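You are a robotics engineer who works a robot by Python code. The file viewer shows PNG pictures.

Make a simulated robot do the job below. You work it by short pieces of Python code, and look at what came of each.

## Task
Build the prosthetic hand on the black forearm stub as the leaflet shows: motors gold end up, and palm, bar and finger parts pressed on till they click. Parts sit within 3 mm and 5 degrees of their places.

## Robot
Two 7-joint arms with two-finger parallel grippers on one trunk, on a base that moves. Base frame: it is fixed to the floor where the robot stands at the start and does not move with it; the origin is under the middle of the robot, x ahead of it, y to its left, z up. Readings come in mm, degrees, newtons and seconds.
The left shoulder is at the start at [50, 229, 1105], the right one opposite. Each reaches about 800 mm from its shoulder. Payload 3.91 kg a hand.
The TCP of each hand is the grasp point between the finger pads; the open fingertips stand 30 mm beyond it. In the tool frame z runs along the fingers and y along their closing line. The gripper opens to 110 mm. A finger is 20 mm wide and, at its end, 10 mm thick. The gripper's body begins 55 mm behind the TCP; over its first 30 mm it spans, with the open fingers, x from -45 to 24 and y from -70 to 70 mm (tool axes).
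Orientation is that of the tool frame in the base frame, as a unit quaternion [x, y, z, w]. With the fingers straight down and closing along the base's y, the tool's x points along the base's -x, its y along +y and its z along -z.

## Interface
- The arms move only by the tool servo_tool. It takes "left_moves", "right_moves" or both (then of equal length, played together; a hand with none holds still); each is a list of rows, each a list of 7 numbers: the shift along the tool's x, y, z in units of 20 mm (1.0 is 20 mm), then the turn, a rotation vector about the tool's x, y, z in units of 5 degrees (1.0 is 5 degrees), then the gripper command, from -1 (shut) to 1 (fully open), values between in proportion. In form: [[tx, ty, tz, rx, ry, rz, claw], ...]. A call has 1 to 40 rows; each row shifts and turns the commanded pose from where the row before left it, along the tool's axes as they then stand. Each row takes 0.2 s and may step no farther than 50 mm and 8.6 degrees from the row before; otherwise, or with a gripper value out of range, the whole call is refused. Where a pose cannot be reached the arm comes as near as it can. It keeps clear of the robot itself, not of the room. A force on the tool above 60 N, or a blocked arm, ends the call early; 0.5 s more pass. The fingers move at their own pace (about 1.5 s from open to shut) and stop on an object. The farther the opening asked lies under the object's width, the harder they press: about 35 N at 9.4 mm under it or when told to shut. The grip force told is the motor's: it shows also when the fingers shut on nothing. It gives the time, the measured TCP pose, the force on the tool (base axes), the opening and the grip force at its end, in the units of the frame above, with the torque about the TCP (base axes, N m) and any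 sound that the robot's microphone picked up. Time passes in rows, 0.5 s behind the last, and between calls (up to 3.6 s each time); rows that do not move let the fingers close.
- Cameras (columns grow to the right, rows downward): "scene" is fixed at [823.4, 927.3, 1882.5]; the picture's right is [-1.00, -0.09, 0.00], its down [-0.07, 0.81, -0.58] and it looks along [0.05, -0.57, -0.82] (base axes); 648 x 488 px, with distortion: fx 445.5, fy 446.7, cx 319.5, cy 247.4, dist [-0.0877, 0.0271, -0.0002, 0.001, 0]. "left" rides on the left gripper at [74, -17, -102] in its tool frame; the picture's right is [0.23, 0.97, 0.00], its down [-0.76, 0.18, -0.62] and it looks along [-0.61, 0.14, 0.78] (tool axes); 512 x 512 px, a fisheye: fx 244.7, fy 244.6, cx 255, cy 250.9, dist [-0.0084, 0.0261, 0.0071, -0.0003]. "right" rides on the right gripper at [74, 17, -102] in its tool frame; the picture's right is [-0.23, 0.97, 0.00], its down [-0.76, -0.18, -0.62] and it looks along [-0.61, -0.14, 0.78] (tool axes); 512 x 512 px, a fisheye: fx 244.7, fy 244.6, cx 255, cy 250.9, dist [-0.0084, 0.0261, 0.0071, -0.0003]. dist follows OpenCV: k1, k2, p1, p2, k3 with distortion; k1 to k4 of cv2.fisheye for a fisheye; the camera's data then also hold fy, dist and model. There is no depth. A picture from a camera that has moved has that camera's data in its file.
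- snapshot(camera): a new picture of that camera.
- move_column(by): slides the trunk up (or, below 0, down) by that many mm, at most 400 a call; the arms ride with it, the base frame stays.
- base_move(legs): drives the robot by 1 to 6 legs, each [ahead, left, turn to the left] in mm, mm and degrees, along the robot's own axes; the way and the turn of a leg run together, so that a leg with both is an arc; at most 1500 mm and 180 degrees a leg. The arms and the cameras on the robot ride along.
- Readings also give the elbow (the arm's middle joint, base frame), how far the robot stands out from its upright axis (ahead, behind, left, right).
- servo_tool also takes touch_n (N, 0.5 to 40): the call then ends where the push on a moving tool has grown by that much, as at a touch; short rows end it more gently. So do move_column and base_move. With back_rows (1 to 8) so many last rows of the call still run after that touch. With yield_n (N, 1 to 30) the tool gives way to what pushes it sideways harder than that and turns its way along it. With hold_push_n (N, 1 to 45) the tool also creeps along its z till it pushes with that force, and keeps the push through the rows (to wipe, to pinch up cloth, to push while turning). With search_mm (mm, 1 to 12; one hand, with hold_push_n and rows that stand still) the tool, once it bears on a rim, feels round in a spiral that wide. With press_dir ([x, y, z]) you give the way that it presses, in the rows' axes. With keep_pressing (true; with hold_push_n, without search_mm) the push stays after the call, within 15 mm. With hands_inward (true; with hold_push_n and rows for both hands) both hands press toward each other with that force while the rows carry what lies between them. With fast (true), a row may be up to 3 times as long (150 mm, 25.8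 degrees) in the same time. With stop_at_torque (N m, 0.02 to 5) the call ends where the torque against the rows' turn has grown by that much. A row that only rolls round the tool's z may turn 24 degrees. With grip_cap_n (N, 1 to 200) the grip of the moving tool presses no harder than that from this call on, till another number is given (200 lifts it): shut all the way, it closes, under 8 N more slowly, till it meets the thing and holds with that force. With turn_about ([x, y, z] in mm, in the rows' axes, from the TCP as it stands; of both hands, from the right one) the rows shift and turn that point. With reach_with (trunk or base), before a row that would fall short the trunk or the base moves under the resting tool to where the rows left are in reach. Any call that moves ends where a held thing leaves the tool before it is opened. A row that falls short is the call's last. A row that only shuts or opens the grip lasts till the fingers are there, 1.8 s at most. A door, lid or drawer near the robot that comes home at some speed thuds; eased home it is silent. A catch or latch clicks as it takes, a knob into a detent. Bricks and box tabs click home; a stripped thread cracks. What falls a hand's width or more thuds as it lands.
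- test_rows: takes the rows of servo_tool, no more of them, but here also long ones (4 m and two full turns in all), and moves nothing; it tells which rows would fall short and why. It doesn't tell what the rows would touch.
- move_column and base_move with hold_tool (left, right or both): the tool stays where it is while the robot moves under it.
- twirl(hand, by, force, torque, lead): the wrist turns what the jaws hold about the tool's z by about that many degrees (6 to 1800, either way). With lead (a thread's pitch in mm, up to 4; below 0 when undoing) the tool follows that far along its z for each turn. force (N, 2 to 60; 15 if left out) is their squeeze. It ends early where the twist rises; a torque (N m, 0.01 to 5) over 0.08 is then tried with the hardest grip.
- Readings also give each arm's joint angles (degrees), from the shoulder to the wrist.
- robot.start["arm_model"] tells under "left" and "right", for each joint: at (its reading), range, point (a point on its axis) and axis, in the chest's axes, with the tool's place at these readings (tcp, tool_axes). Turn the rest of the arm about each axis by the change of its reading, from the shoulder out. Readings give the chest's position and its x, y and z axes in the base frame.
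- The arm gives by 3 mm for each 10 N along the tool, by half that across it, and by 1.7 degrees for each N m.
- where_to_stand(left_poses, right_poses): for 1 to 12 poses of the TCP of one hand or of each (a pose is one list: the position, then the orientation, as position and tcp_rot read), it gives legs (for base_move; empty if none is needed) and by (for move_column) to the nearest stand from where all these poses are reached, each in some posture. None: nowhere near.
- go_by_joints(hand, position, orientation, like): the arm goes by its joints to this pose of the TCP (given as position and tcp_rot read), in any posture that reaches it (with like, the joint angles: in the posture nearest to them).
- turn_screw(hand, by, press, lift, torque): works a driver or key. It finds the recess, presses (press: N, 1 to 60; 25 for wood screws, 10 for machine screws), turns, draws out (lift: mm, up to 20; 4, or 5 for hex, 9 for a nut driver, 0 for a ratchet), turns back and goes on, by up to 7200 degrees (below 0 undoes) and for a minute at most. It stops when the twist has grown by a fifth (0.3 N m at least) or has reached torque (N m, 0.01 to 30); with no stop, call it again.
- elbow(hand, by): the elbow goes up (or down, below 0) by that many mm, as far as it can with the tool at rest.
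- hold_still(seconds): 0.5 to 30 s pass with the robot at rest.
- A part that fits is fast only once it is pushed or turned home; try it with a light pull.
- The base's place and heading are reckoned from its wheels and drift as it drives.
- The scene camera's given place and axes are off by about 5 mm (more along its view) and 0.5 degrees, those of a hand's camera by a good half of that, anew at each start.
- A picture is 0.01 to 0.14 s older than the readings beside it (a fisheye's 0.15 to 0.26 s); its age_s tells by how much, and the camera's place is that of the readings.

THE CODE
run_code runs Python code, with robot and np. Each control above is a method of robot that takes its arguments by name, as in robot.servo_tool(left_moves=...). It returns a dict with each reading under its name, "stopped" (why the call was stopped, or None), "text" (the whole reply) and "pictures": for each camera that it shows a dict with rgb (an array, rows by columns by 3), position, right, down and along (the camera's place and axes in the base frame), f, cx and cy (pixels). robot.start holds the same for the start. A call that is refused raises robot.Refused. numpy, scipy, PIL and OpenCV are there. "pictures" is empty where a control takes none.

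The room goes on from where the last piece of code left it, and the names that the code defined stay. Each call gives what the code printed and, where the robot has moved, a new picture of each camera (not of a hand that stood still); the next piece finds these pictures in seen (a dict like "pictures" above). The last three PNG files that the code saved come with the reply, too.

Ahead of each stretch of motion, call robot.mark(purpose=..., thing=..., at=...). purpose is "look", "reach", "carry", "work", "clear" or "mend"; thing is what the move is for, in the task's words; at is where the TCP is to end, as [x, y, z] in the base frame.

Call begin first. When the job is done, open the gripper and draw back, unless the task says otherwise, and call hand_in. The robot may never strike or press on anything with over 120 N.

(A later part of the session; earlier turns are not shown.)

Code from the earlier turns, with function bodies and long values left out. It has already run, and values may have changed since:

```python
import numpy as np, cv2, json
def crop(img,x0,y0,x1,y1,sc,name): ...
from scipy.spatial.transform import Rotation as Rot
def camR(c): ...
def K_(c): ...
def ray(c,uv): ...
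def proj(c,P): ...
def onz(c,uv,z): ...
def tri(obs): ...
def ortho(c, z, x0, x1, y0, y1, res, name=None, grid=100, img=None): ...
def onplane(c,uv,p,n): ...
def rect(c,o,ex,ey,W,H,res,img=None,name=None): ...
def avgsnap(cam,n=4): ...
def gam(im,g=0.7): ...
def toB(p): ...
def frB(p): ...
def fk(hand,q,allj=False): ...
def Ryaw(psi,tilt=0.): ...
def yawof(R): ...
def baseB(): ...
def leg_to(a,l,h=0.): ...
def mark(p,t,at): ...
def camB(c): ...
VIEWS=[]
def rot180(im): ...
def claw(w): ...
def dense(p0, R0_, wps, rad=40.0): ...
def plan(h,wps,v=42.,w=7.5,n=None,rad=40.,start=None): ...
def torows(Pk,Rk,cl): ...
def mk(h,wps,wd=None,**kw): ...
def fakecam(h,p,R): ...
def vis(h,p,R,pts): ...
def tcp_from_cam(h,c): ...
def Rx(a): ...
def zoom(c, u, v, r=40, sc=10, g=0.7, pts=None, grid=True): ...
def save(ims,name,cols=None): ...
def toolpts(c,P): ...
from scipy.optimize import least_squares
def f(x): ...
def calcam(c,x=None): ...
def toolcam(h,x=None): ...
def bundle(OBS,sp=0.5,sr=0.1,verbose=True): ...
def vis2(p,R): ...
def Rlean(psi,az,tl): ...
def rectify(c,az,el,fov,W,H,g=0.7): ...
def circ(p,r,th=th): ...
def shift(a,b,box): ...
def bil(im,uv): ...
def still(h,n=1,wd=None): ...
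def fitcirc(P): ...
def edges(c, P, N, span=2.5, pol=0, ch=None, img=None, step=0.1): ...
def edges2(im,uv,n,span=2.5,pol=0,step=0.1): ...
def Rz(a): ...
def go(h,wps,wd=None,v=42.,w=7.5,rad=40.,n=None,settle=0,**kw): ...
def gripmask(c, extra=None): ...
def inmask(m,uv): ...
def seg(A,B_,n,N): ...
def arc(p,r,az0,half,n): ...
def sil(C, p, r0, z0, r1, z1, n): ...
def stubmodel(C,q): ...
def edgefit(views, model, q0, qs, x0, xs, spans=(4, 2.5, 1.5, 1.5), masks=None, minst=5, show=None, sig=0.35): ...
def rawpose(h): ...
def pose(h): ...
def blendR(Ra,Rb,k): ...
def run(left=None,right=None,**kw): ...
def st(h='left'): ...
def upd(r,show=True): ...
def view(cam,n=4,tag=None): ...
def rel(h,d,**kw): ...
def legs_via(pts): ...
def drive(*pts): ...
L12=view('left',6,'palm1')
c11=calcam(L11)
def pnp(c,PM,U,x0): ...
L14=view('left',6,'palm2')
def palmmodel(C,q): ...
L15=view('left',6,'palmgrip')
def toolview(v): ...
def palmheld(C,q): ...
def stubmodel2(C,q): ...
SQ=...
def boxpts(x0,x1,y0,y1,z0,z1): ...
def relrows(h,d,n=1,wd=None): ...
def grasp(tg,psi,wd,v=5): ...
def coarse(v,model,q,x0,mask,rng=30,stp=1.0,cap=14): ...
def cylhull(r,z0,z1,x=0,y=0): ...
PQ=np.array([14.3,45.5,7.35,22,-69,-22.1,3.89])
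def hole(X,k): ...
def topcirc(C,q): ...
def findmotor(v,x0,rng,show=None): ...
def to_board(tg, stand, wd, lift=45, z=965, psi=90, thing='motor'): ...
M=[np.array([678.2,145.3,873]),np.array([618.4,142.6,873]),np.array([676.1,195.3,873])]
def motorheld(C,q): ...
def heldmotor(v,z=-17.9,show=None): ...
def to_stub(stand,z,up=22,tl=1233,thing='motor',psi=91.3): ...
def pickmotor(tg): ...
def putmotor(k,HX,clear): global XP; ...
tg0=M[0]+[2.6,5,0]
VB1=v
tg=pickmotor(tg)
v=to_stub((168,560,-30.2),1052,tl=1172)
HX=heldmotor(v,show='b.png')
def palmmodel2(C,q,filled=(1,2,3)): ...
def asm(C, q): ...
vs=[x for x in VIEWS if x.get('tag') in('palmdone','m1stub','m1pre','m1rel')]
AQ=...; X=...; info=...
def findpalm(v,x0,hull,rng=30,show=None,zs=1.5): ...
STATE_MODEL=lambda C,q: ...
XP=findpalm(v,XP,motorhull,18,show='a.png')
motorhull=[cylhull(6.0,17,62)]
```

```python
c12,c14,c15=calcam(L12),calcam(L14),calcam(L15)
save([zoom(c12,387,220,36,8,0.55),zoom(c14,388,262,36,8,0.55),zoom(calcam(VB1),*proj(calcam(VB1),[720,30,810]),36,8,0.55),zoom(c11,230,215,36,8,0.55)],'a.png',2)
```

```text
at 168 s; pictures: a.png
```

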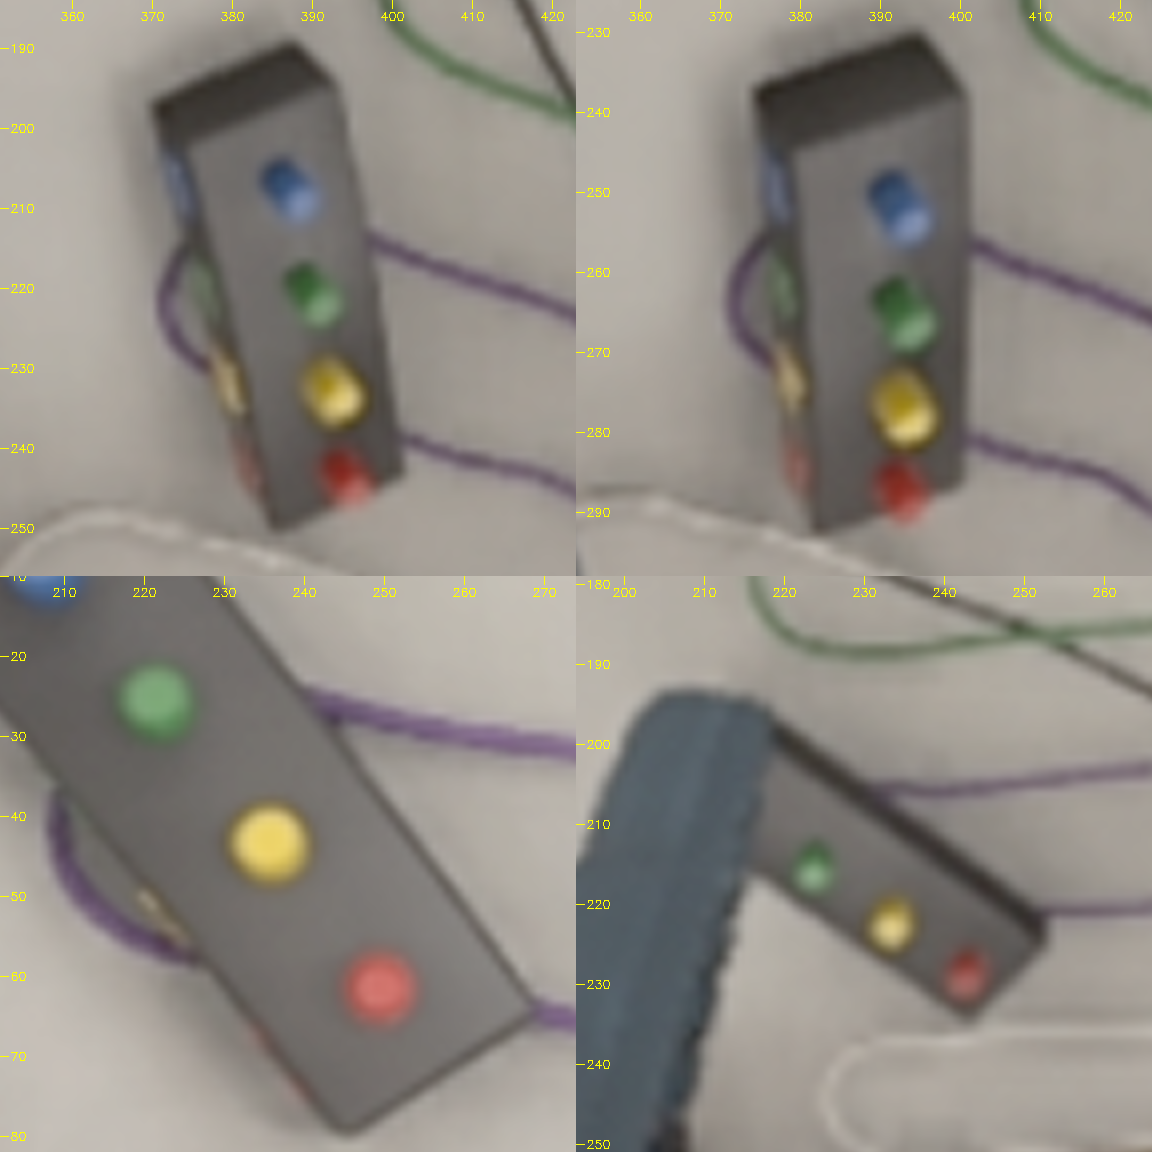

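```python
cv=calcam(VB1)
D={'blue':[(c12,(388.6,209.3)),(c14,(393.8,254))],
'green':[(c12,(391.2,222.2)),(c14,(394,267)),(c11,(223.7,216.3))],
'yellow':[(c12,(393.5,234.3)),(c14,(393.8,279)),(c11,(233.3,223))],
'red':[(c12,(395.3,245)),(c14,(393.3,288.8)),(c11,(242.4,229.7))],
'c_red_near':[(c12,(401.8,243.3)),(c14,(400.5,286.5)),(c11,(253,225))],
'c_red_far':[(c12,(385.5,250.7)),(c14,(382,293)),(c11,(243,235))],
'c_blue_near':[(c12,(393,194.5)),(c14,(400.8,238))],
'c_blue_far':[(c12,(374.5,202.7)),(c14,(379,244.7))]}
for k,o in D.items(): print(k,tri(o)[0],onz(c12,o[0][1],818. if k[0]=='c' else 826.))
print(onz(cv,[(221.3,25.3),(235.6,43.4),(249.5,61.5)],826.),onz(cv,[(269,65),(245,80)],818.))
print('bottom corners',onz(c12,[(369.7,197),(387.7,189)],800.),onz(c12,[(369.7,197),(387.7,189)],803.))
```

```text
blue [763.9  -6.2 839.2] [753.1  -2.6 826. ]
green [733.4  13.4 823.9] [737.3  11.8 826. ]
yellow [717.3  28.2 824. ] [721.2  26.4 826. ]
red [701.7  42.8 823.5] [705.9  40.4 826. ]
c_red_near [682.3  40.1 814.1] [688.7  37.6 818. ]
c_red_far [701.8  61.3 814.5] [707.3  58.4 818. ]
c_blue_near [764.9 -23.5 832.6] [753.3 -20.7 818. ]
c_blue_far [778.   -2.8 826.8] [771.6  -0.4 818. ]
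[[737.2  15.8 826. ]
 [721.1  30.5 826. ]
 [705.2  44.8 826. ]] [[687.1  43.2 818. ]
 [705.5  63.  818. ]]
bottom corners [[770.2   0.2 800. ]
 [751.7 -20.5 800. ]] [[772.2  -0.6 803. ]
 [753.9 -21.1 803. ]]
at 168 s; pictures: none, as the robot has not moved
```

```python
p,R=pose('left'); b=baseB(); stand=(205,215,-30.2); sh=np.array([stand[0]-b[0],stand[1]-b[1],0])
end=np.array([729,22,950.])-sh
wps=[(p+[0,0,45],None),([600,1040,1035],Ryaw(80)),([650,800,1045],Ryaw(30)),([675,520,1020],Ryaw(-25)),(end,Ryaw(-42.4))]
rows=mk('left',wps,50,rad=90); t=robot.test_rows(left_moves=rows)['text']; print(t,len(rows))
if 'short' not in t:
    mark('reach','bar',[729,22,836])
    run(rows); st(); drive(stand); st()
    VB2=view('left',6,'bar0'); save(zoom(calcam(VB2),255,160,70,7,0.55),'a.png')
```

```text
every row is in reach 24
>> stops so far: 2, the hardest at 64 N
left read [691.2 374.6 949.2] est [691.2 373.9 949.7] yaw -42.4 zax [0.  0.1] F [0.  0.3 0. ] T [  3. -22. -10.] w 50.5 g 0.0
   q [83.1, 19.4, -92.2, 69.9, -94.6, 83.6, -141.6] base [167.2 566.5 -30.1] chest z 1210.3 t 173.6
>> stops so far: 2, the hardest at 64 N
drive [[209.2, -285.0, -0.1]] -> [204.9 209.5 -29.9] [598.0, 295.0, 378.0, 602.0]
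left read [726.5  16.3 949.9] est [726.5  16.3 949.9] yaw -42.3 zax [ 0.1 -0. ] F [-0.5 -0.3 -0.4] T [-20.  10.  10.] w 50.5 g 0.1
   q [83.1, 19.5, -92.2, 70.1, -94.7, 83.5, -141.4] base [204.9 209.5 -29.9] chest z 1211.8 t 176.8
at 177 s; pictures: scene, right, left, a.png
```

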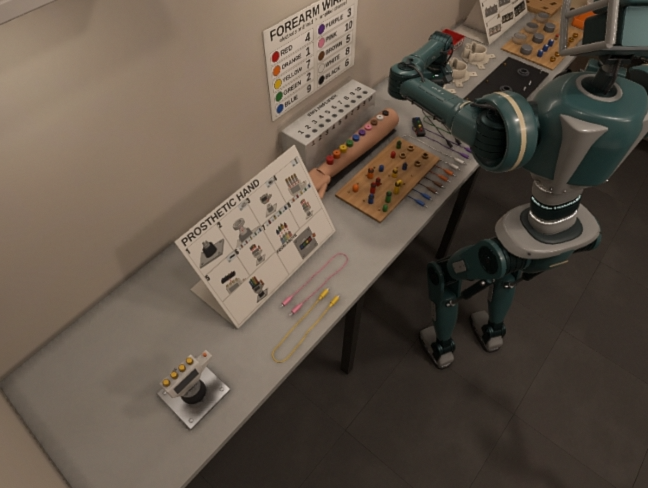

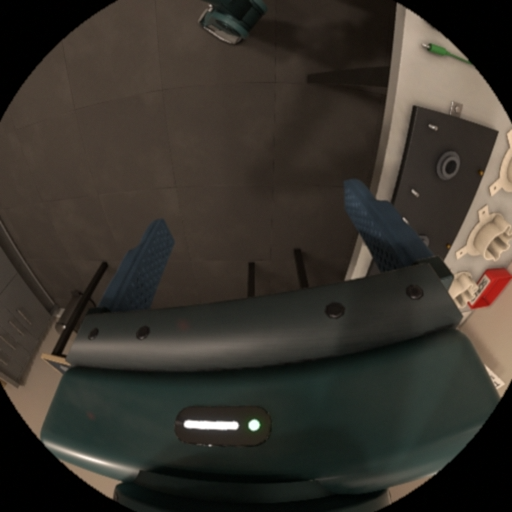

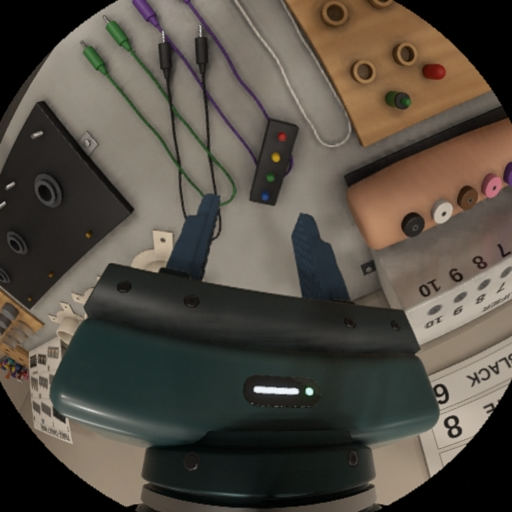

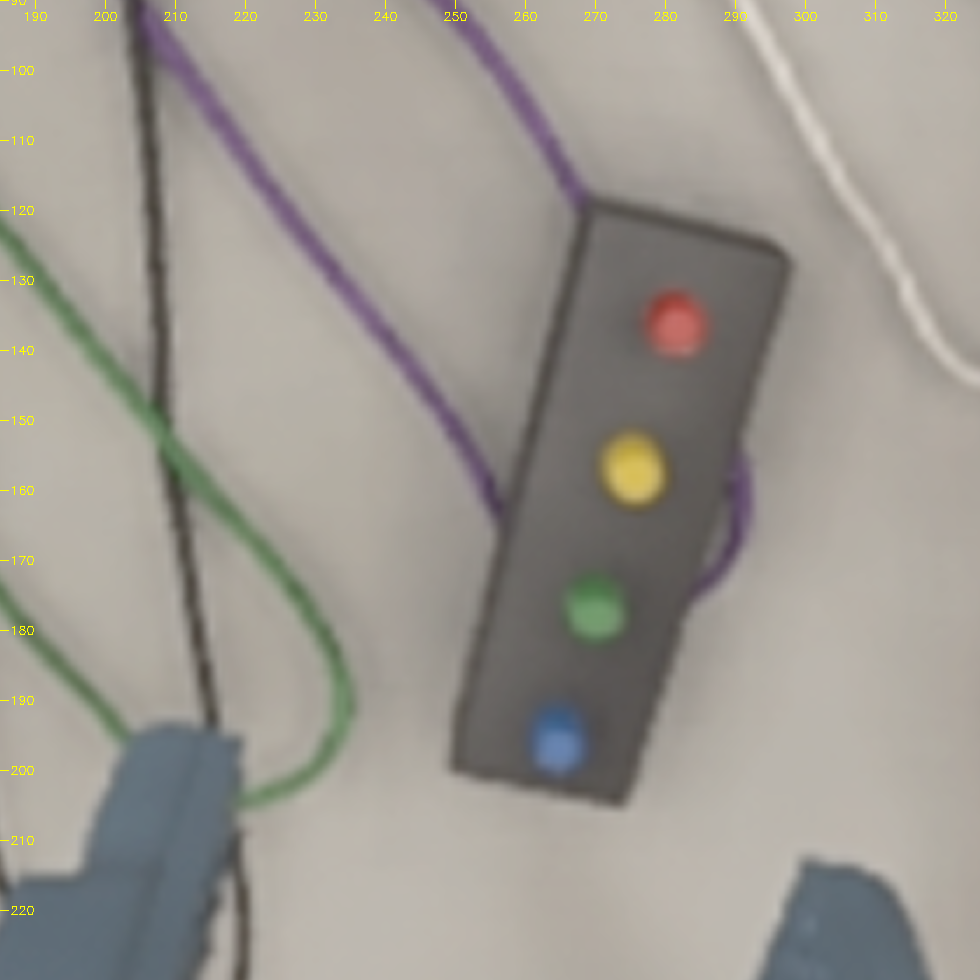

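```python
c=calcam(VB2)
pg=onz(c,[(281.7,137),(275.5,157.8),(270,178),(264.8,197)],824.); print(pg,np.linalg.norm(np.diff(pg,axis=0),axis=1))
co=onz(c,[(269.5,119.5),(298,127.3),(274.3,205.2),(249.3,200)],815.); print(co,np.linalg.norm(co-np.roll(co,1,0),axis=1))
ctr=pg.mean(0); d=pg[3]-pg[0]; psi=np.degrees(np.arctan2(d[1],d[0])); print(ctr,psi)
go('left',[([ctr[0],ctr[1],895],Ryaw(psi)),([ctr[0],ctr[1],868],Ryaw(psi))],50,v=18,rad=20,settle=2)
VB3=view('left',6,'bar1'); save(zoom(calcam(VB3),258,200,70,7,0.55),'a.png')
```

```text
[[710.2  52.4 824. ]
 [726.2  37.6 824. ]
 [742.7  23.  824. ]
 [759.1   8.4 824. ]] [21.7 22.  22. ]
[[691.2  50.1 815. ]
 [710.5  70.9 815. ]
 [777.1  11.1 815. ]
 [758.2  -9.9 815. ]] [89.9 28.4 89.5 28.3]
[734.5  30.4 824. ] -41.95914961975027
>> stops so far: 2, the hardest at 64 N
left read [735.7  31.5 866.8] est [734.9  30.7 867.6] yaw -42.3 zax [ 0.1 -0. ] F [-0.7 -0.1 -0.1] T [-31.  27.   0.] w 50.5 g 0.0
   q [76.2, 19.5, -94.9, 65.8, -98.3, 76.0, -144.6] base [204.9 209.3 -29.9] chest z 1203.6 t 178.7
at 179 s; pictures: scene, left, a.png
```

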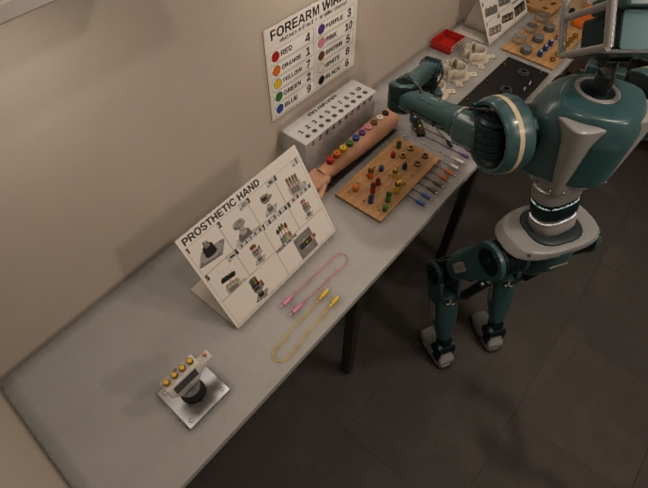

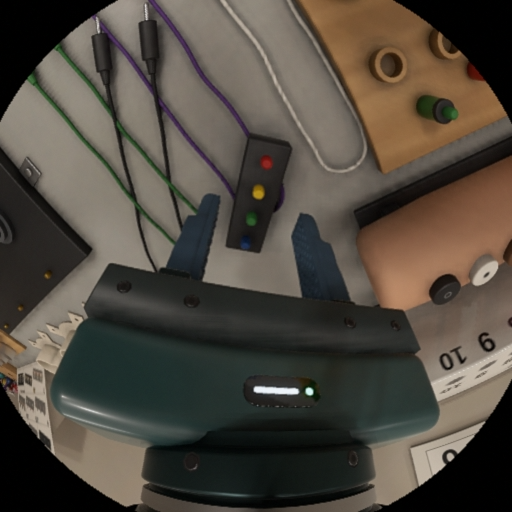

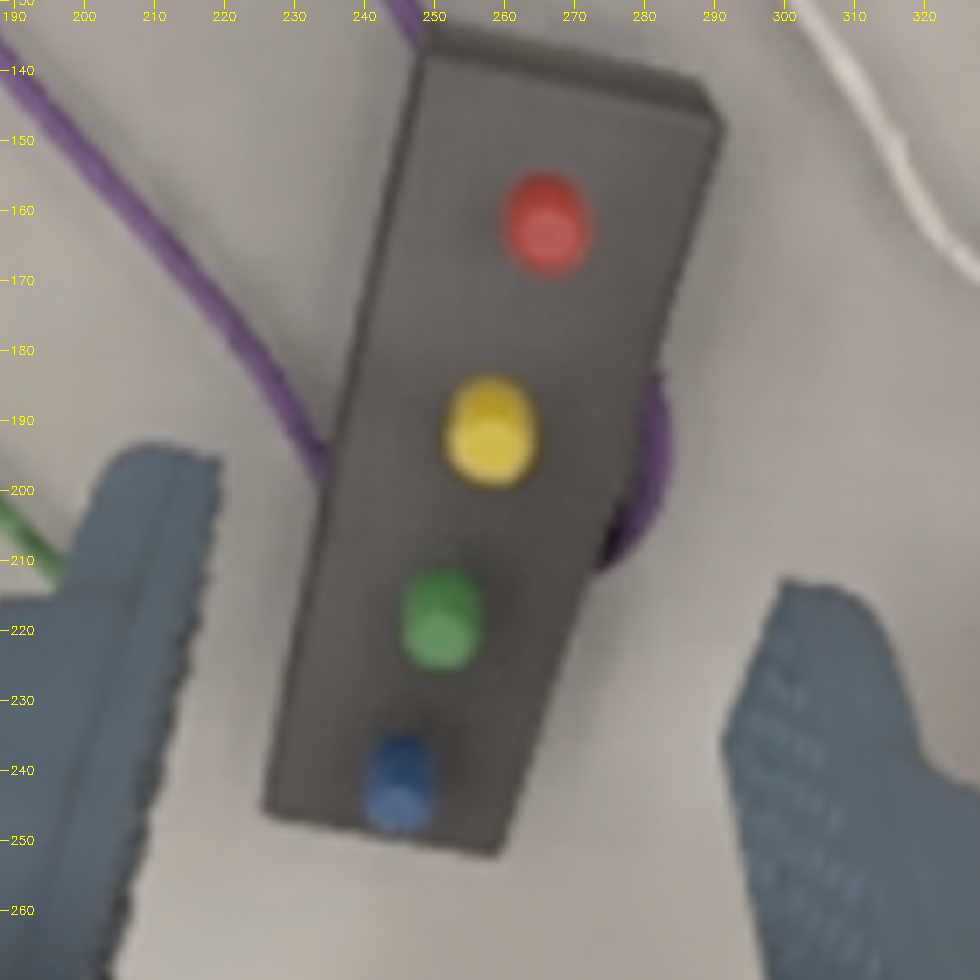

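```python
def edgefit(views,model,q0,qs,x0,xs,spans=(4,2.5,1.5,1.5),masks=None,minst=5,show=None,sig=0.35,models=None):
    nq=len(q0); q0=np.array(q0,float); x0=np.array(x0,float).reshape(len(views),6); xs=np.broadcast_to(np.array(xs,float),x0.shape)
    cs=[calcam(v) for v in views]; masks=masks or [gripmask(v) for v in views]; models=models or [model]*len(views)
    def Rof(x): return Rot.from_euler('xyz',[x[4],x[5],x[3]],degrees=True).as_matrix()
    def pts(i,z):
        x=z[nq+6*i:nq+6*i+6]; R=Rof(x); E=models[i](R.T@(cs[i]['position']-x[:3]),z[:nq])
        return np.vstack([e[0] for e in E])@R.T+x[:3],np.vstack([e[1] for e in E])@R.T,np.concatenate([e[2] if len(e)>2 else np.ones(len(e[0]),bool) for e in E])
    z=np.r_[q0,x0.ravel()]; z0=z.copy(); sd0=np.r_[np.array(qs,float),xs.ravel()]; free=sd0>0.02; zz=z.copy()
    for sp in spans:
        D=[]
        for i,c in enumerate(cs):
            P,N,V=pts(i,z); uv=proj(c,P); n=proj(c,P+0.3*N)-uv; n/=np.linalg.norm(n,axis=1)[:,None]+1e-12
            ok=inmask(masks[i],uv)&V; e=uv.copy(); s_=np.zeros(len(uv))
            if ok.any(): e[ok],s_[ok]=edges2(c['rgb'].astype(np.float32),uv[ok],n[ok],sp)
            ok&=s_>minst; D.append((e,n,ok,s_))
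        def f(y,det=False):
            zz[free]=y; r=[]
            for i,c in enumerate(cs):
                e,n,ok,s_=D[i]; P=pts(i,zz)[0][ok]; r.append(((proj(c,P)-e[ok])*n[ok]).sum(1))
            if det: return r
            r=np.concatenate(r)/sig; r=np.sign(r)*np.sqrt(np.log1p((r/1.5)**2))*1.5
            return np.r_[r,((zz-z0)/sd0)[free]]
        r_=least_squares(f,z[free],x_scale=np.minimum(sd0,1)[free],diff_step=None,max_nfev=25,ftol=1e-5,xtol=1e-7); z[free]=r_.x
    sd=np.zeros(len(z)); sd[free]=np.sqrt(np.diag(np.linalg.inv(r_.jac.T@r_.jac))); rs=f(z[free],True)
    info=dict(sd=sd,n=[len(x) for x in rs],med=[round(float(np.median(np.abs(x))),2) for x in rs],inl=[round(float((np.abs(x)<0.7).mean()),2) for x in rs])
    if show:
        ims=[]
        for i,c in enumerate(cs):
            uv=proj(c,pts(i,z)[0])[D[i][2]]; lo,hi=uv.min(0),uv.max(0); rr=int((hi-lo).max()/2+8)
            ims.append(zoom(c,*((lo+hi)/2),rr,max(2,min(14,int((400 if len(cs)<3 else 300)/rr))),pts=uv))
        save(ims,show,min(len(ims),2 if len(ims)<5 else 3))
    return z[:nq],z[nq:].reshape(-1,6),info
def hits(C,P,p,prof,front=False,eps=0.2):
    # does the ray C->P pass through the solid of revolution (prof rows: z, r) at p?
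    prof=np.asarray(prof,float); zs=np.linspace(prof[0,0]+0.05,prof[-1,0]-0.05,70); rs=np.interp(zs,prof[:,0]+np.arange(len(prof))*1e-6,prof[:,1])
    zs=zs+p[2]; t=(zs[None]-C[2])/(P[:,2:3]-C[2]); X=C[None,None,:2]+t[...,None]*(P[:,None,:2]-C[:2])
    ins=np.linalg.norm(X-np.asarray(p[:2]),axis=2)<rs[None]-eps
    if front: ins&=t<1
    return ins.any(1)
def rev(C,p,prof,inner=(),dens=1.0):
    p=np.asarray(p,float); prof=np.asarray(prof,float); Ps=[];Ns=[];fr=[]
    d=C[:2]-p[:2]; az=np.arctan2(d[1],d[0]); D=np.linalg.norm(d)
    t=az+np.linspace(0,2*np.pi,24,endpoint=False); N0=np.stack([np.cos(t),np.sin(t),0*t],1); okk=[]
    for i,(z,r_) in enumerate(prof):
        Ps.append(p+[0,0,z]+r_*N0); Ns.append(N0); fr.append(np.full(24,i in inner)); okk.append(np.ones(24,bool))
    for (z0,r0),(z1,r1) in zip(prof[:-1],prof[1:]):
        k=(r1-r0)/max(z1-z0,1e-3); cs_=(r0+k*(C[2]-p[2]-z0))/max(D,1e-6); h=np.arccos(np.clip(cs_,-1,1)); f=np.linspace(0.1,0.9,6)[:,None]
        for sg in(-1,1):
            N=np.array([np.cos(az+sg*h),np.sin(az+sg*h),0]); Ps.append(p+(1-f)*(r0*N+[0,0,z0])+f*(r1*N+[0,0,z1])); Ns.append(np.tile(N,(6,1))); fr.append(np.zeros(6,bool))
            okk.append(np.full(6,abs(cs_)<1)&((z1-z0>5)|((np.arange(6)==2)&(z1-z0>1.5))))
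    P=np.vstack(Ps); N=np.vstack(Ns); fr=np.concatenate(fr); V=np.concatenate(okk)
    V&=np.where(fr,~hits(C,P,p,prof,True),~hits(C,P,p,prof))
    return P,N,V
def barmodel(C,q):
    hx,hy,th,r0,r1,ph=q[:6]; E=[]
    E.append(seg([-hx,-hy+3,0],[-hx,hy-3,0],24,[-1,0,0])); E.append(seg([hx,-hy+3,0],[hx,hy-3,0],24,[1,0,0]))
    E.append(seg([-hx+3,hy,0],[hx-3,hy,0],8,[0,1,0])); E.append(seg([-hx+3,-hy,0],[hx-3,-hy,0],8,[0,-1,0])); E.append(seg([-hx+3,-hy,-th],[hx-3,-hy,-th],8,[0,-1,0]))
    for k in range(4): E.append(rev(C,[0,(k-1.5)*22,0],[(0,r0),(ph-1.5,r0),(ph,r1)]))
    return E
BQ,X,info=edgefit([VB2,VB3],barmodel,[14.2,45,15,4,3,8],[1,1,3,1,1,3],[[734.5,30.4,815,psi-90,0,0]]*2,[3,3,2,1,.3,.3],show='a.png',spans=(3,2,1.5,1.5))
print(np.round(BQ,2).tolist(),np.round(X,2).tolist(),info)
```

```text
[14.79, 44.99, 19.56, 3.49, 2.84, 9.51] [[734.48, 30.38, 815.75, -132.07, -0.23, -0.2], [734.49, 28.95, 816.38, -131.81, -0.32, -0.39]] {'sd': array([0.1, 0.1, 0.8, 0. , 0.1, 0.2, 0.2, 0.1, 0.5, 0.1, 0.2, 0.3, 0.2, 0.1, 0.4, 0.1, 0.2, 0.2]), 'n': [233, 249], 'med': [0.22, 0.21], 'inl': [0.81, 0.9]}
at 179 s; pictures: a.png
```

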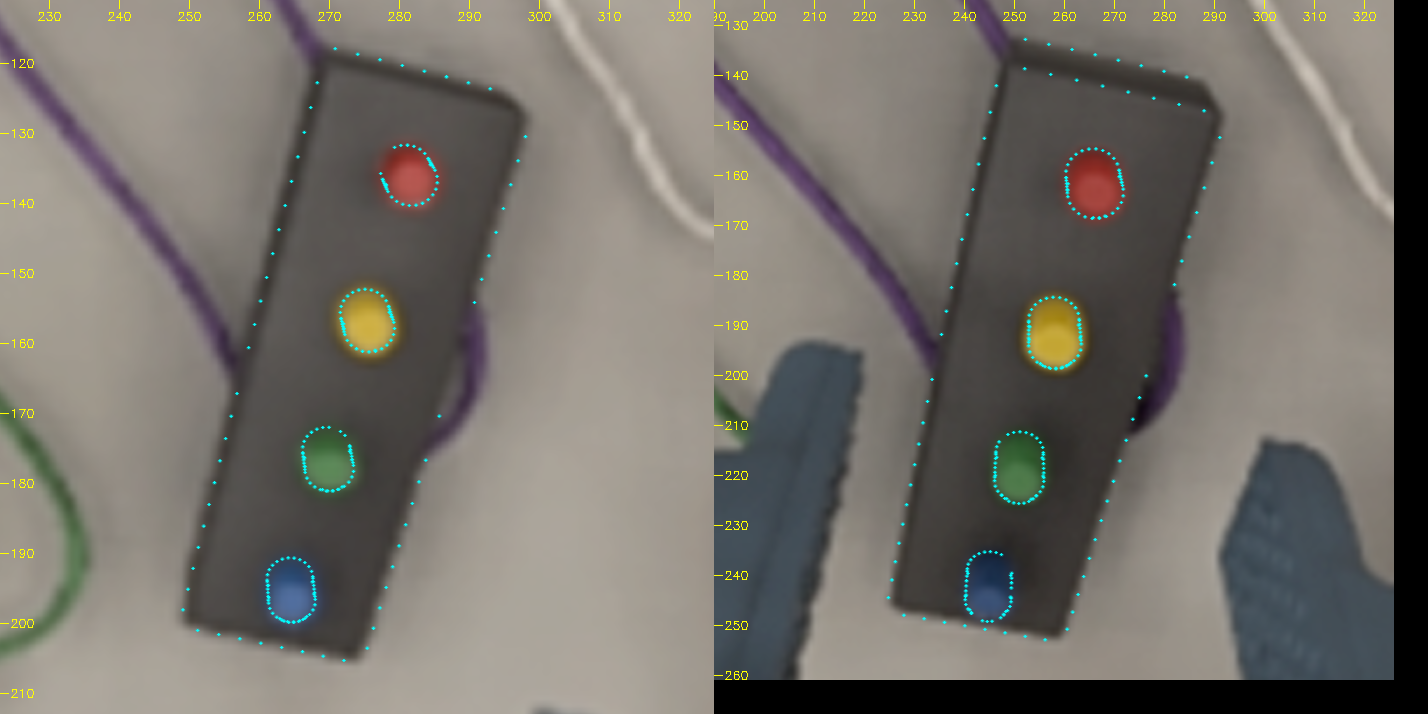

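```python
XB=X[1]
grasp(np.array([XB[0],XB[1],835.5]),XB[3]+90,46)
VB4=view('left',6,'bargrip')
mark('carry','bar',[570,1203,972])
p,R=pose('left')
go('left',[(p+[0,0,40],None)],v=12)
VB5=view('left',6,'barup')
for v in(VB4,VB5):
    _,Xh,info=edgefit([toolview(v)],barmodel,BQ,[1e-3]*6,[[0,0,-19,0,0,0]],[2,2,2,1,1,1],masks=[gripmask(dict(v,w=34))],show='a.png',spans=(3,2,1.5,1.5)); print(np.round(Xh,2).tolist(),info['med'],info['inl'],info['sd'][6:])
```

```text
>> stops so far: 2, the hardest at 64 N
left read [735.   28.6 836.1] est [734.7  28.8 835.7] yaw -41.7 zax [-0.  -0.1] F [0.1 0.4 0.6] T [-8. -6.  0.] w 46.5 g 0.1
   q [73.3, 17.3, -95.7, 61.5, -99.4, 73.1, -145.5] base [204.9 209.3 -29.9] chest z 1203.5 t 180.8
>> stops so far: 2, the hardest at 64 N
left read [734.9  28.7 836. ] est [734.7  28.8 835.7] yaw -41.7 zax [-0.  -0.1] F [0.  0.5 0.7] T [ 17. -24.  10.] w 29.4 g 35.1
   q [73.3, 17.3, -95.7, 61.5, -99.4, 73.1, -145.5] base [204.9 209.3 -29.9] chest z 1203.6 t 181.5
>> stops so far: 2, the hardest at 64 N
left read [736.7  29.2 876.9] est [735.4  29.  876.1] yaw -41.7 zax [-0.  -0.1] F [-0.2 -0.5 -0.4] T [ 42.  -7. -20.] w 29.4 g 34.3
   q [77.0, 19.4, -94.5, 66.2, -97.9, 77.0, -143.8] base [204.9 209.3 -29.9] chest z 1203.6 t 182.8
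[[-0.01, -0.24, -20.47, -0.2, -0.3, -2.75]] [0.34] [0.83] [0.  0.1 0.2 0.1 0.1 0.3]
[[-0.03, -0.2, -20.57, -0.18, -0.2, -2.46]] [0.33] [0.83] [0.  0.1 0.2 0.1 0.1 0.3]
at 183 s; pictures: scene, left, a.png
```

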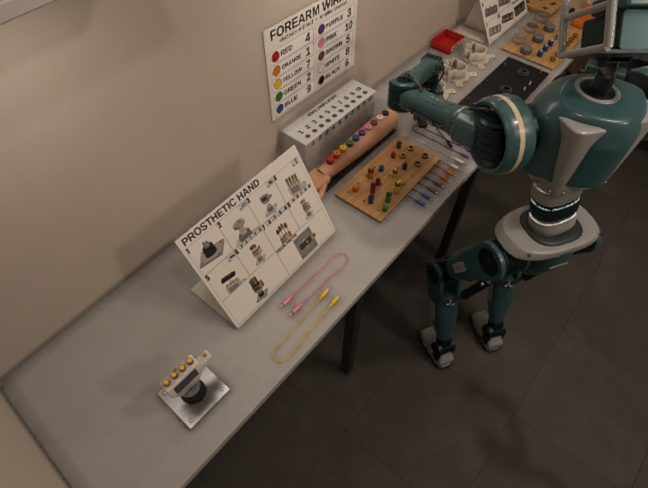

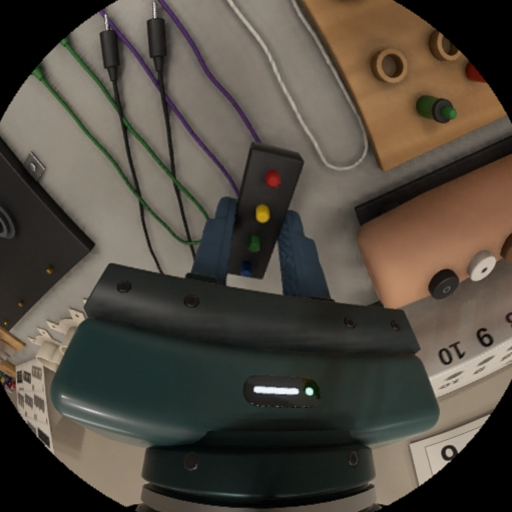

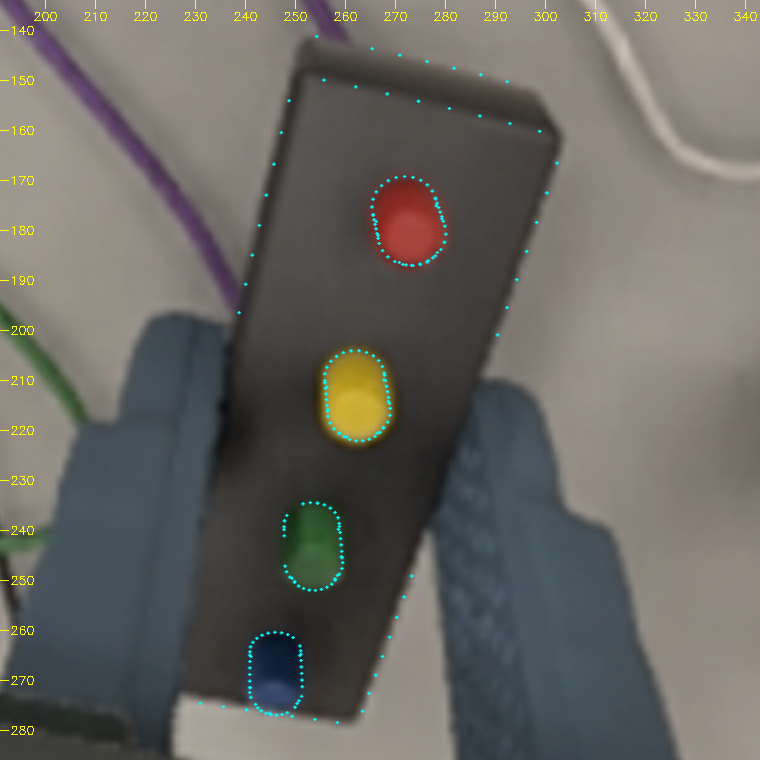

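```python
p,R=pose('left'); b=baseB(); stand=(168,595,-30.2); sh=np.array([stand[0]-b[0],stand[1]-b[1],0])
end=np.array([XP[0]+0,1205,1045.])-sh; print(end)
wps=[(p+[-5,10,90],None),([715,250,1030],Ryaw(-10)),([690,550,1050],Ryaw(50)),(end,Ryaw(91.8))]
rows=mk('left',wps,rad=100); t=robot.test_rows(left_moves=rows)['text']; print(t,len(rows))
if 'short' not in t:
    run(rows); st(); drive(stand); st()
    v=view('left',6,'barstub')
```

```text
[ 607.   819.3 1045. ]
every row is in reach 24
>> stops so far: 2, the hardest at 64 N
left read [ 604.6  820.2 1043.1] est [ 606.2  819.6 1044.3] yaw 92.1 zax [ 0.1 -0.2] F [1.  0.3 0.1] T [  6.  -8. -50.] w 29.4 g 34.4
   q [90.5, 128.4, -84.5, 77.1, -91.5, 95.8, -109.6] base [204.9 209.3 -29.9] chest z 1202.8 t 188.2
>> stops so far: 2, the hardest at 64 N
drive [[-225.1, 315.4, -0.3]] -> [171.1 603.1 -30. ] [348.0, 295.0, 779.0, 602.0]
left read [ 575.5 1209.4 1042.4] est [ 575.5 1209.4 1042.4] yaw 91.6 zax [ 0.1 -0.2] F [-0.  -0.1 -0.2] T [ 6. -8. 10.] w 29.4 g 35.2
   q [90.5, 128.4, -84.5, 77.1, -91.4, 95.8, -109.5] base [171.1 603.1 -30. ] chest z 1202.7 t 191.6
at 192 s; pictures: scene, right, left
```

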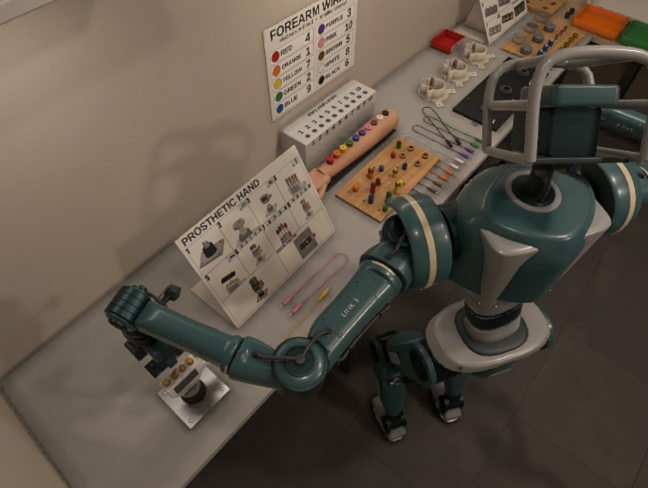

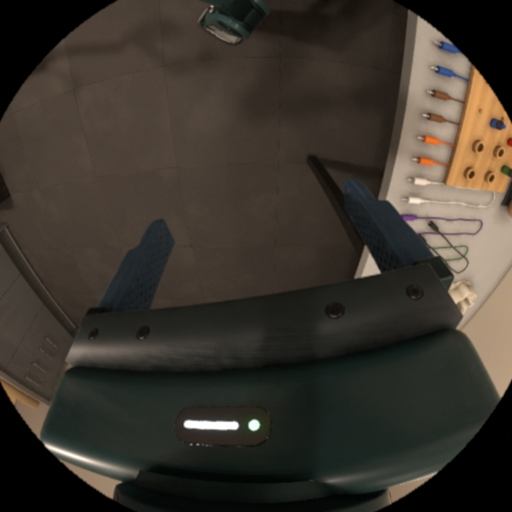

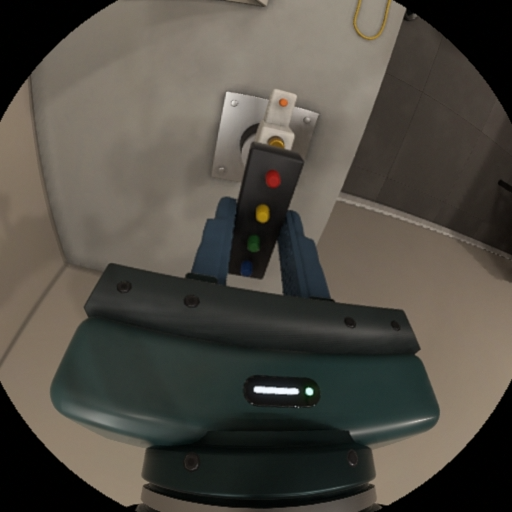

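```python
def thumbledge(C,q):
    tw,te,tzz,ty,rt,ph=q
    return [seg([-tw,te+2,tzz],[-tw,-50,tzz],12,[-1,0,0]),seg([tw,te+2,tzz],[tw,-50,tzz],12,[1,0,0]),seg([-tw+2,te,tzz],[tw-2,te,tzz],10,[0,-1,0]),rev(C,[0,ty,tzz],[(0,rt),(ph-1.5,rt),(ph,rt-0.65)])]
def plate(C,o):
    o=np.array(o); hp,zp,rb,rt,zt,rr,zr,hb,rbolt=SQ
    S_=[seg([-hp+3,-hp,zp],[-34,-hp,zp],8,[0,-1,0]),seg([30,-hp,zp],[hp-3,-hp,zp],8,[0,-1,0]),seg([hp,-hp+3,zp],[hp,hp-3,zp],24,[1,0,0]),seg([-hp,-hp+3,zp],[-hp,20,zp],16,[-1,0,0]),arc([0,0,zp],rb,-0.55,0.45,8)]
    for sx in(-1,1): S_.append(arc([sx*hb,-hb,zp+1],rbolt,0,np.pi*7/8,8))
    return [(P+o,N) for P,N in S_]
def mkasm(filled):
    def f(C,q): return palmmodel2(C,PQ,filled)[:-1]+thumbledge(C,q[:6])+plate(C,q[6:9])
    return f
PQ=AQ[:7].copy()
vs=[x for x in VIEWS if x.get('tag') in('palmdone','m1stub','m1pre','m1rel')]+[x for x in VIEWS if x.get('tag')=='mpre'][:2]
X0=[[572.0,1201.0,936.6,1.4,0,0],[572.1,1199.9,937.8,1.7,0,0],[572.5,1200.8,937.6,1.5,0,0],[572.2,1200.4,936.1,1.5,0,0],[570.8,1202.3,936.5,1.4,0,0],[570.6,1202,936.8,1.8,0,0]]
TQ,X,info=edgefit(vs,None,[10.5,-80,-30,-68.9,3.6,9.5,0.1,-0.9,-136.7],[1,2,2,1,.5,.3,1,1,2],X0,[3,3,1,1,.15,.15],masks=[gripmask(x,motorhull) for x in vs],spans=(3,2,1.5),models=[mkasm((3,))]*5+[mkasm((2,3))],show='b.png')
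print(np.round(TQ,2).tolist(),np.round(X,2).tolist(),info['med'],info['inl'],np.round(info['sd'][:9],2).tolist())
```

```text
[10.98, -79.47, -27.22, -68.91, 3.73, 8.83, 0.39, -1.06, -136.83] [[572.06, 1200.93, 936.91, 1.4, -0.08, 0.33], [572.1, 1199.89, 937.79, 1.7, 0.1, 0.11], [572.5, 1200.85, 937.42, 1.5, -0.02, 0.01], [572.11, 1200.48, 935.88, 1.49, 0.01, 0.09], [570.64, 1202.43, 936.21, 1.53, -0.09, 0.33], [570.46, 1202.06, 936.42, 1.97, -0.11, 0.15]] [0.12, 0.11, 0.13, 0.12, 0.13, 0.18] [0.95, 0.97, 0.97, 0.93, 0.95, 0.9] [0.04, 0.08, 0.32, 0.06, 0.02, 0.24, 0.13, 0.15, 0.22]
at 192 s; pictures: b.png
```

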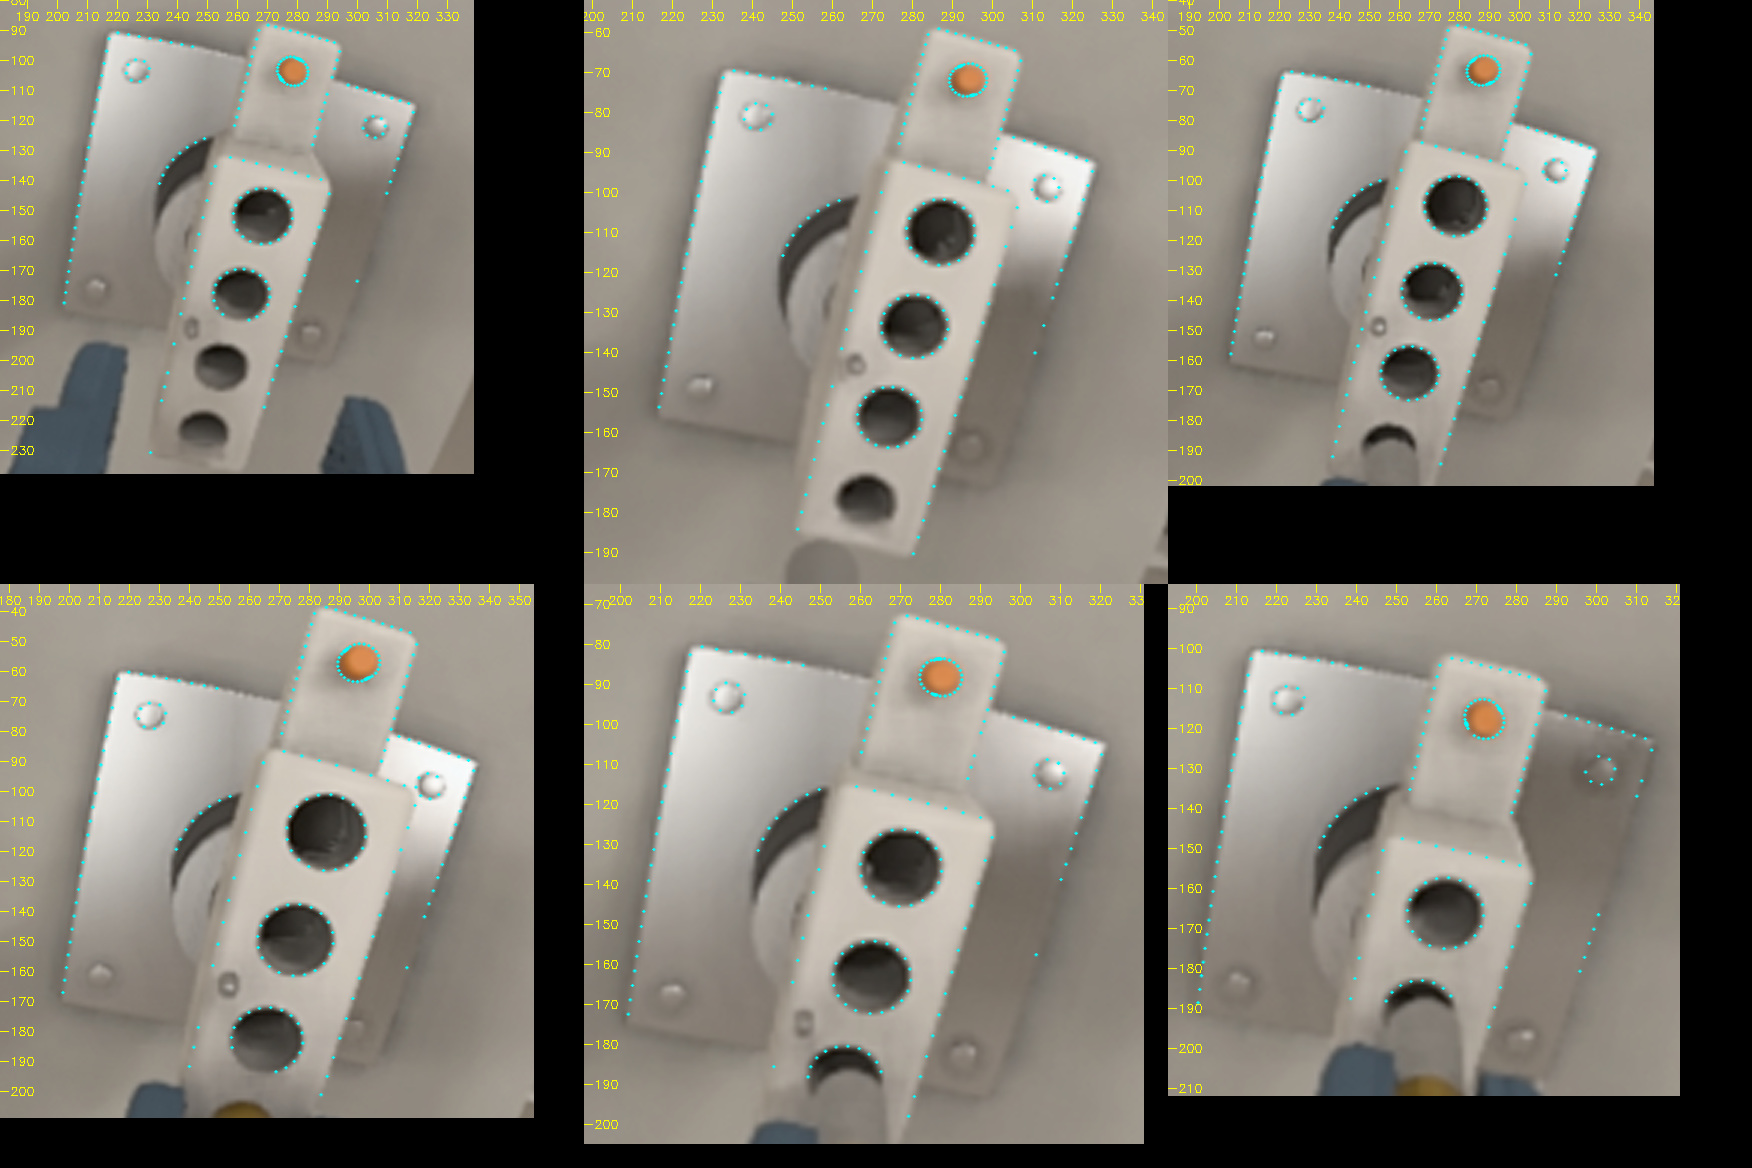

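```python
def coarse(v,model,q,x0,mask,rng=30,stp=1.0,cap=14):
    c=calcam(v); im=cv2.GaussianBlur(c['rgb'].astype(np.float32),(0,0),0.9)
    gx=cv2.Sobel(im,cv2.CV_32F,1,0)/8; gy=cv2.Sobel(im,cv2.CV_32F,0,1)/8
    x0=np.array(x0,float); R=Rz(x0[3]); E=model(R.T@(c['position']-x0[:3]),q)
    V=np.concatenate([e[2] if len(e)>2 else np.ones(len(e[0]),bool) for e in E])
    P=np.vstack([e[0] for e in E])[V]@R.T+x0[:3]; N=np.vstack([e[1] for e in E])[V]@R.T
    d=np.arange(-rng,rng+1e-6,stp); D=np.array([[a,b,0] for a in d for b in d])
    uv=proj(c,P[None]+D[:,None]); n=proj(c,P+0.3*N)-proj(c,P); n/=np.linalg.norm(n,axis=1)[:,None]
    ui=np.clip(np.round(uv),0,511).astype(int); ok=mask[ui[...,1],ui[...,0]]
    g=np.linalg.norm(gx[ui[...,1],ui[...,0]]*n[None,:,0,None]+gy[ui[...,1],ui[...,0]]*n[None,:,1,None],axis=2)/1.732
    sc=(np.minimum(g,cap)*ok).mean(1); k=sc.argmax(); far=np.linalg.norm(D-D[k],axis=1)>6
    x=x0.copy(); x[:3]+=D[k]; return x,(round(float(sc[k]),1),round(float(sc[far].max()),1) if far.any() else 0)
def findpalm(v,x0,hull,rng=30,show=None,zs=1.5):
    m=gripmask(v,hull); x,sc=coarse(v,ASM,[0.],np.r_[x0[:4],0,0],m,rng) if rng else (np.r_[x0[:4],0,0],None)
    _,X,info=edgefit([v],ASM,[0.],[1e-3],[x],[3,3,zs,1.5,.2,.2],masks=[m],spans=(2.5,1.5,1.5),show=show)
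    print('palm',np.round(X[0],2).tolist(),sc,info['n'],info['med'],info['inl'],np.round(info['sd'][1:5],2).tolist()); return X[0]
ASM=lambda C,q: palmmodel2(C,PQ,(0,1,2,3))+thumbledge(C,TQ[:6])+plate(C,TQ[6:9])
barhull=[boxpts(-45,45,-14.5,14.5,11,36.5)]
XP=findpalm(v,XP,barhull,18,show='b.png')
tg=XP[:3]+[0,0.2,11+36.5+7]; Rt=Ryaw(90+XP[3])
go('left',[(tg+[0,0,15],Rt),(tg,Rt)],v=12,rad=10,settle=2)
v=view('left',8,'barpre'); XP=findpalm(v,XP,barhull,4,show='a.png')
_,Xh,info=edgefit([toolview(v)],barmodel,BQ,[1e-3]*6,[[0,0,-20.5,0,0,0]],[2,2,2,1,1,.3],masks=[gripmask(dict(v,w=34))],spans=(3,2,1.5,1.5)); print(np.round(Xh,2).tolist(),info['med'],info['inl'])
print(XP[:3]-pose('left')[0],yawof(pose('left')[1]))
```

```text
palm [566.53, 1209.03, 937.14, 2.31, 0.16, 0.08] (9.6, 6.1) [172] [0.11] [0.97] [0.12, 0.06, 0.42, 0.09]
>> stops so far: 2, the hardest at 64 N
left read [ 565.8 1208.8  991.1] est [ 566.3 1209.1  991.5] yaw 92.1 zax [ 0.  -0.3] F [ 0.1 -0.  -1.1] T [30.  9. 10.] w 29.4 g 35.4
   q [93.2, 130.4, -93.8, 78.9, -91.6, 88.4, -109.1] base [171.1 603.4 -30. ] chest z 1202.7 t 193.3
palm [567.29, 1209.61, 936.77, 2.25, 0.1, 0.08] (9.1, 3.2) [158] [0.19] [0.94] [0.12, 0.06, 0.35, 0.08]
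[[-0.03, -0.39, -20.26, 0.04, -0.62, -0.44]] [0.4] [0.83]
[  1.    0.5 -54.7] 92.25034704012583
at 193 s; pictures: scene, left, b.png, a.png
```

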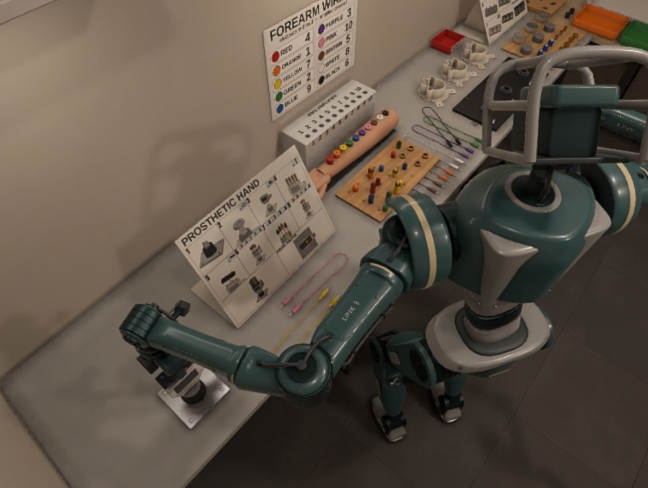

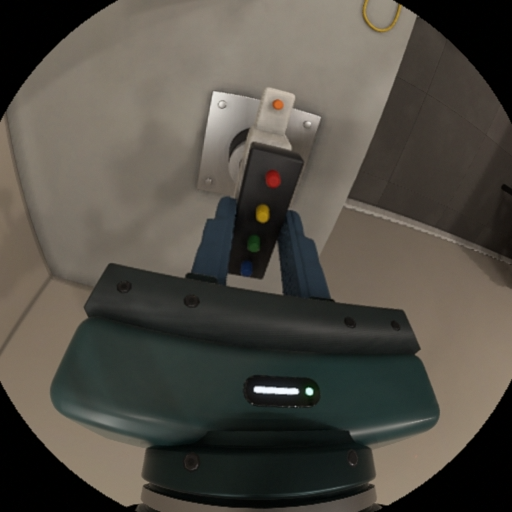

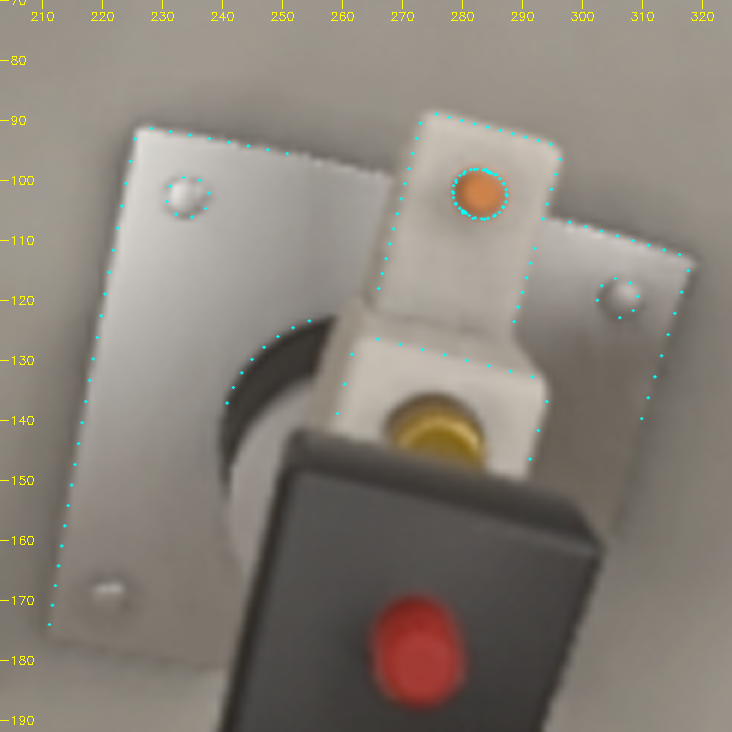

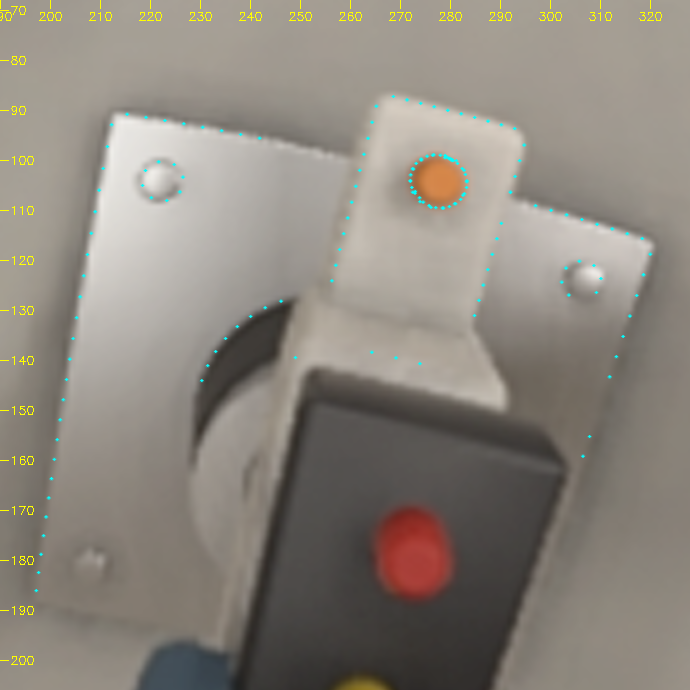

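```python
tg=XP[:3]+[0,0.3,0]; p,R=pose('left'); Rt=Ryaw(90+XP[3]-0.1)
mark('work','bar',tg+[0,0,36])
go('left',[([tg[0],tg[1],p[2]-3],Rt),(tg+[0,0,32],Rt)],v=3,rad=1.5,touch_n=6)
```

```text
>> heard: snap | stops so far: 2, the hardest at 64 N | stopped in row 9 (left hand): the force on the tool changed by as much as was asked; the commanded pose now lies on the row's line, as far along as the tool got
left read [ 567.1 1210.9  975.5] est [ 567.1 1210.9  975.5] yaw 92.1 zax [0. 0.] F [-0.8 -0.8 -2.1] T [120. -13.   0.] w 29.4 g 35.2
   q [95.0, 130.1, -96.5, 78.3, -92.6, 86.7, -109.2] base [171.1 603.4 -30. ] chest z 1201.2 t 195.7
at 196 s; pictures: scene, left
```

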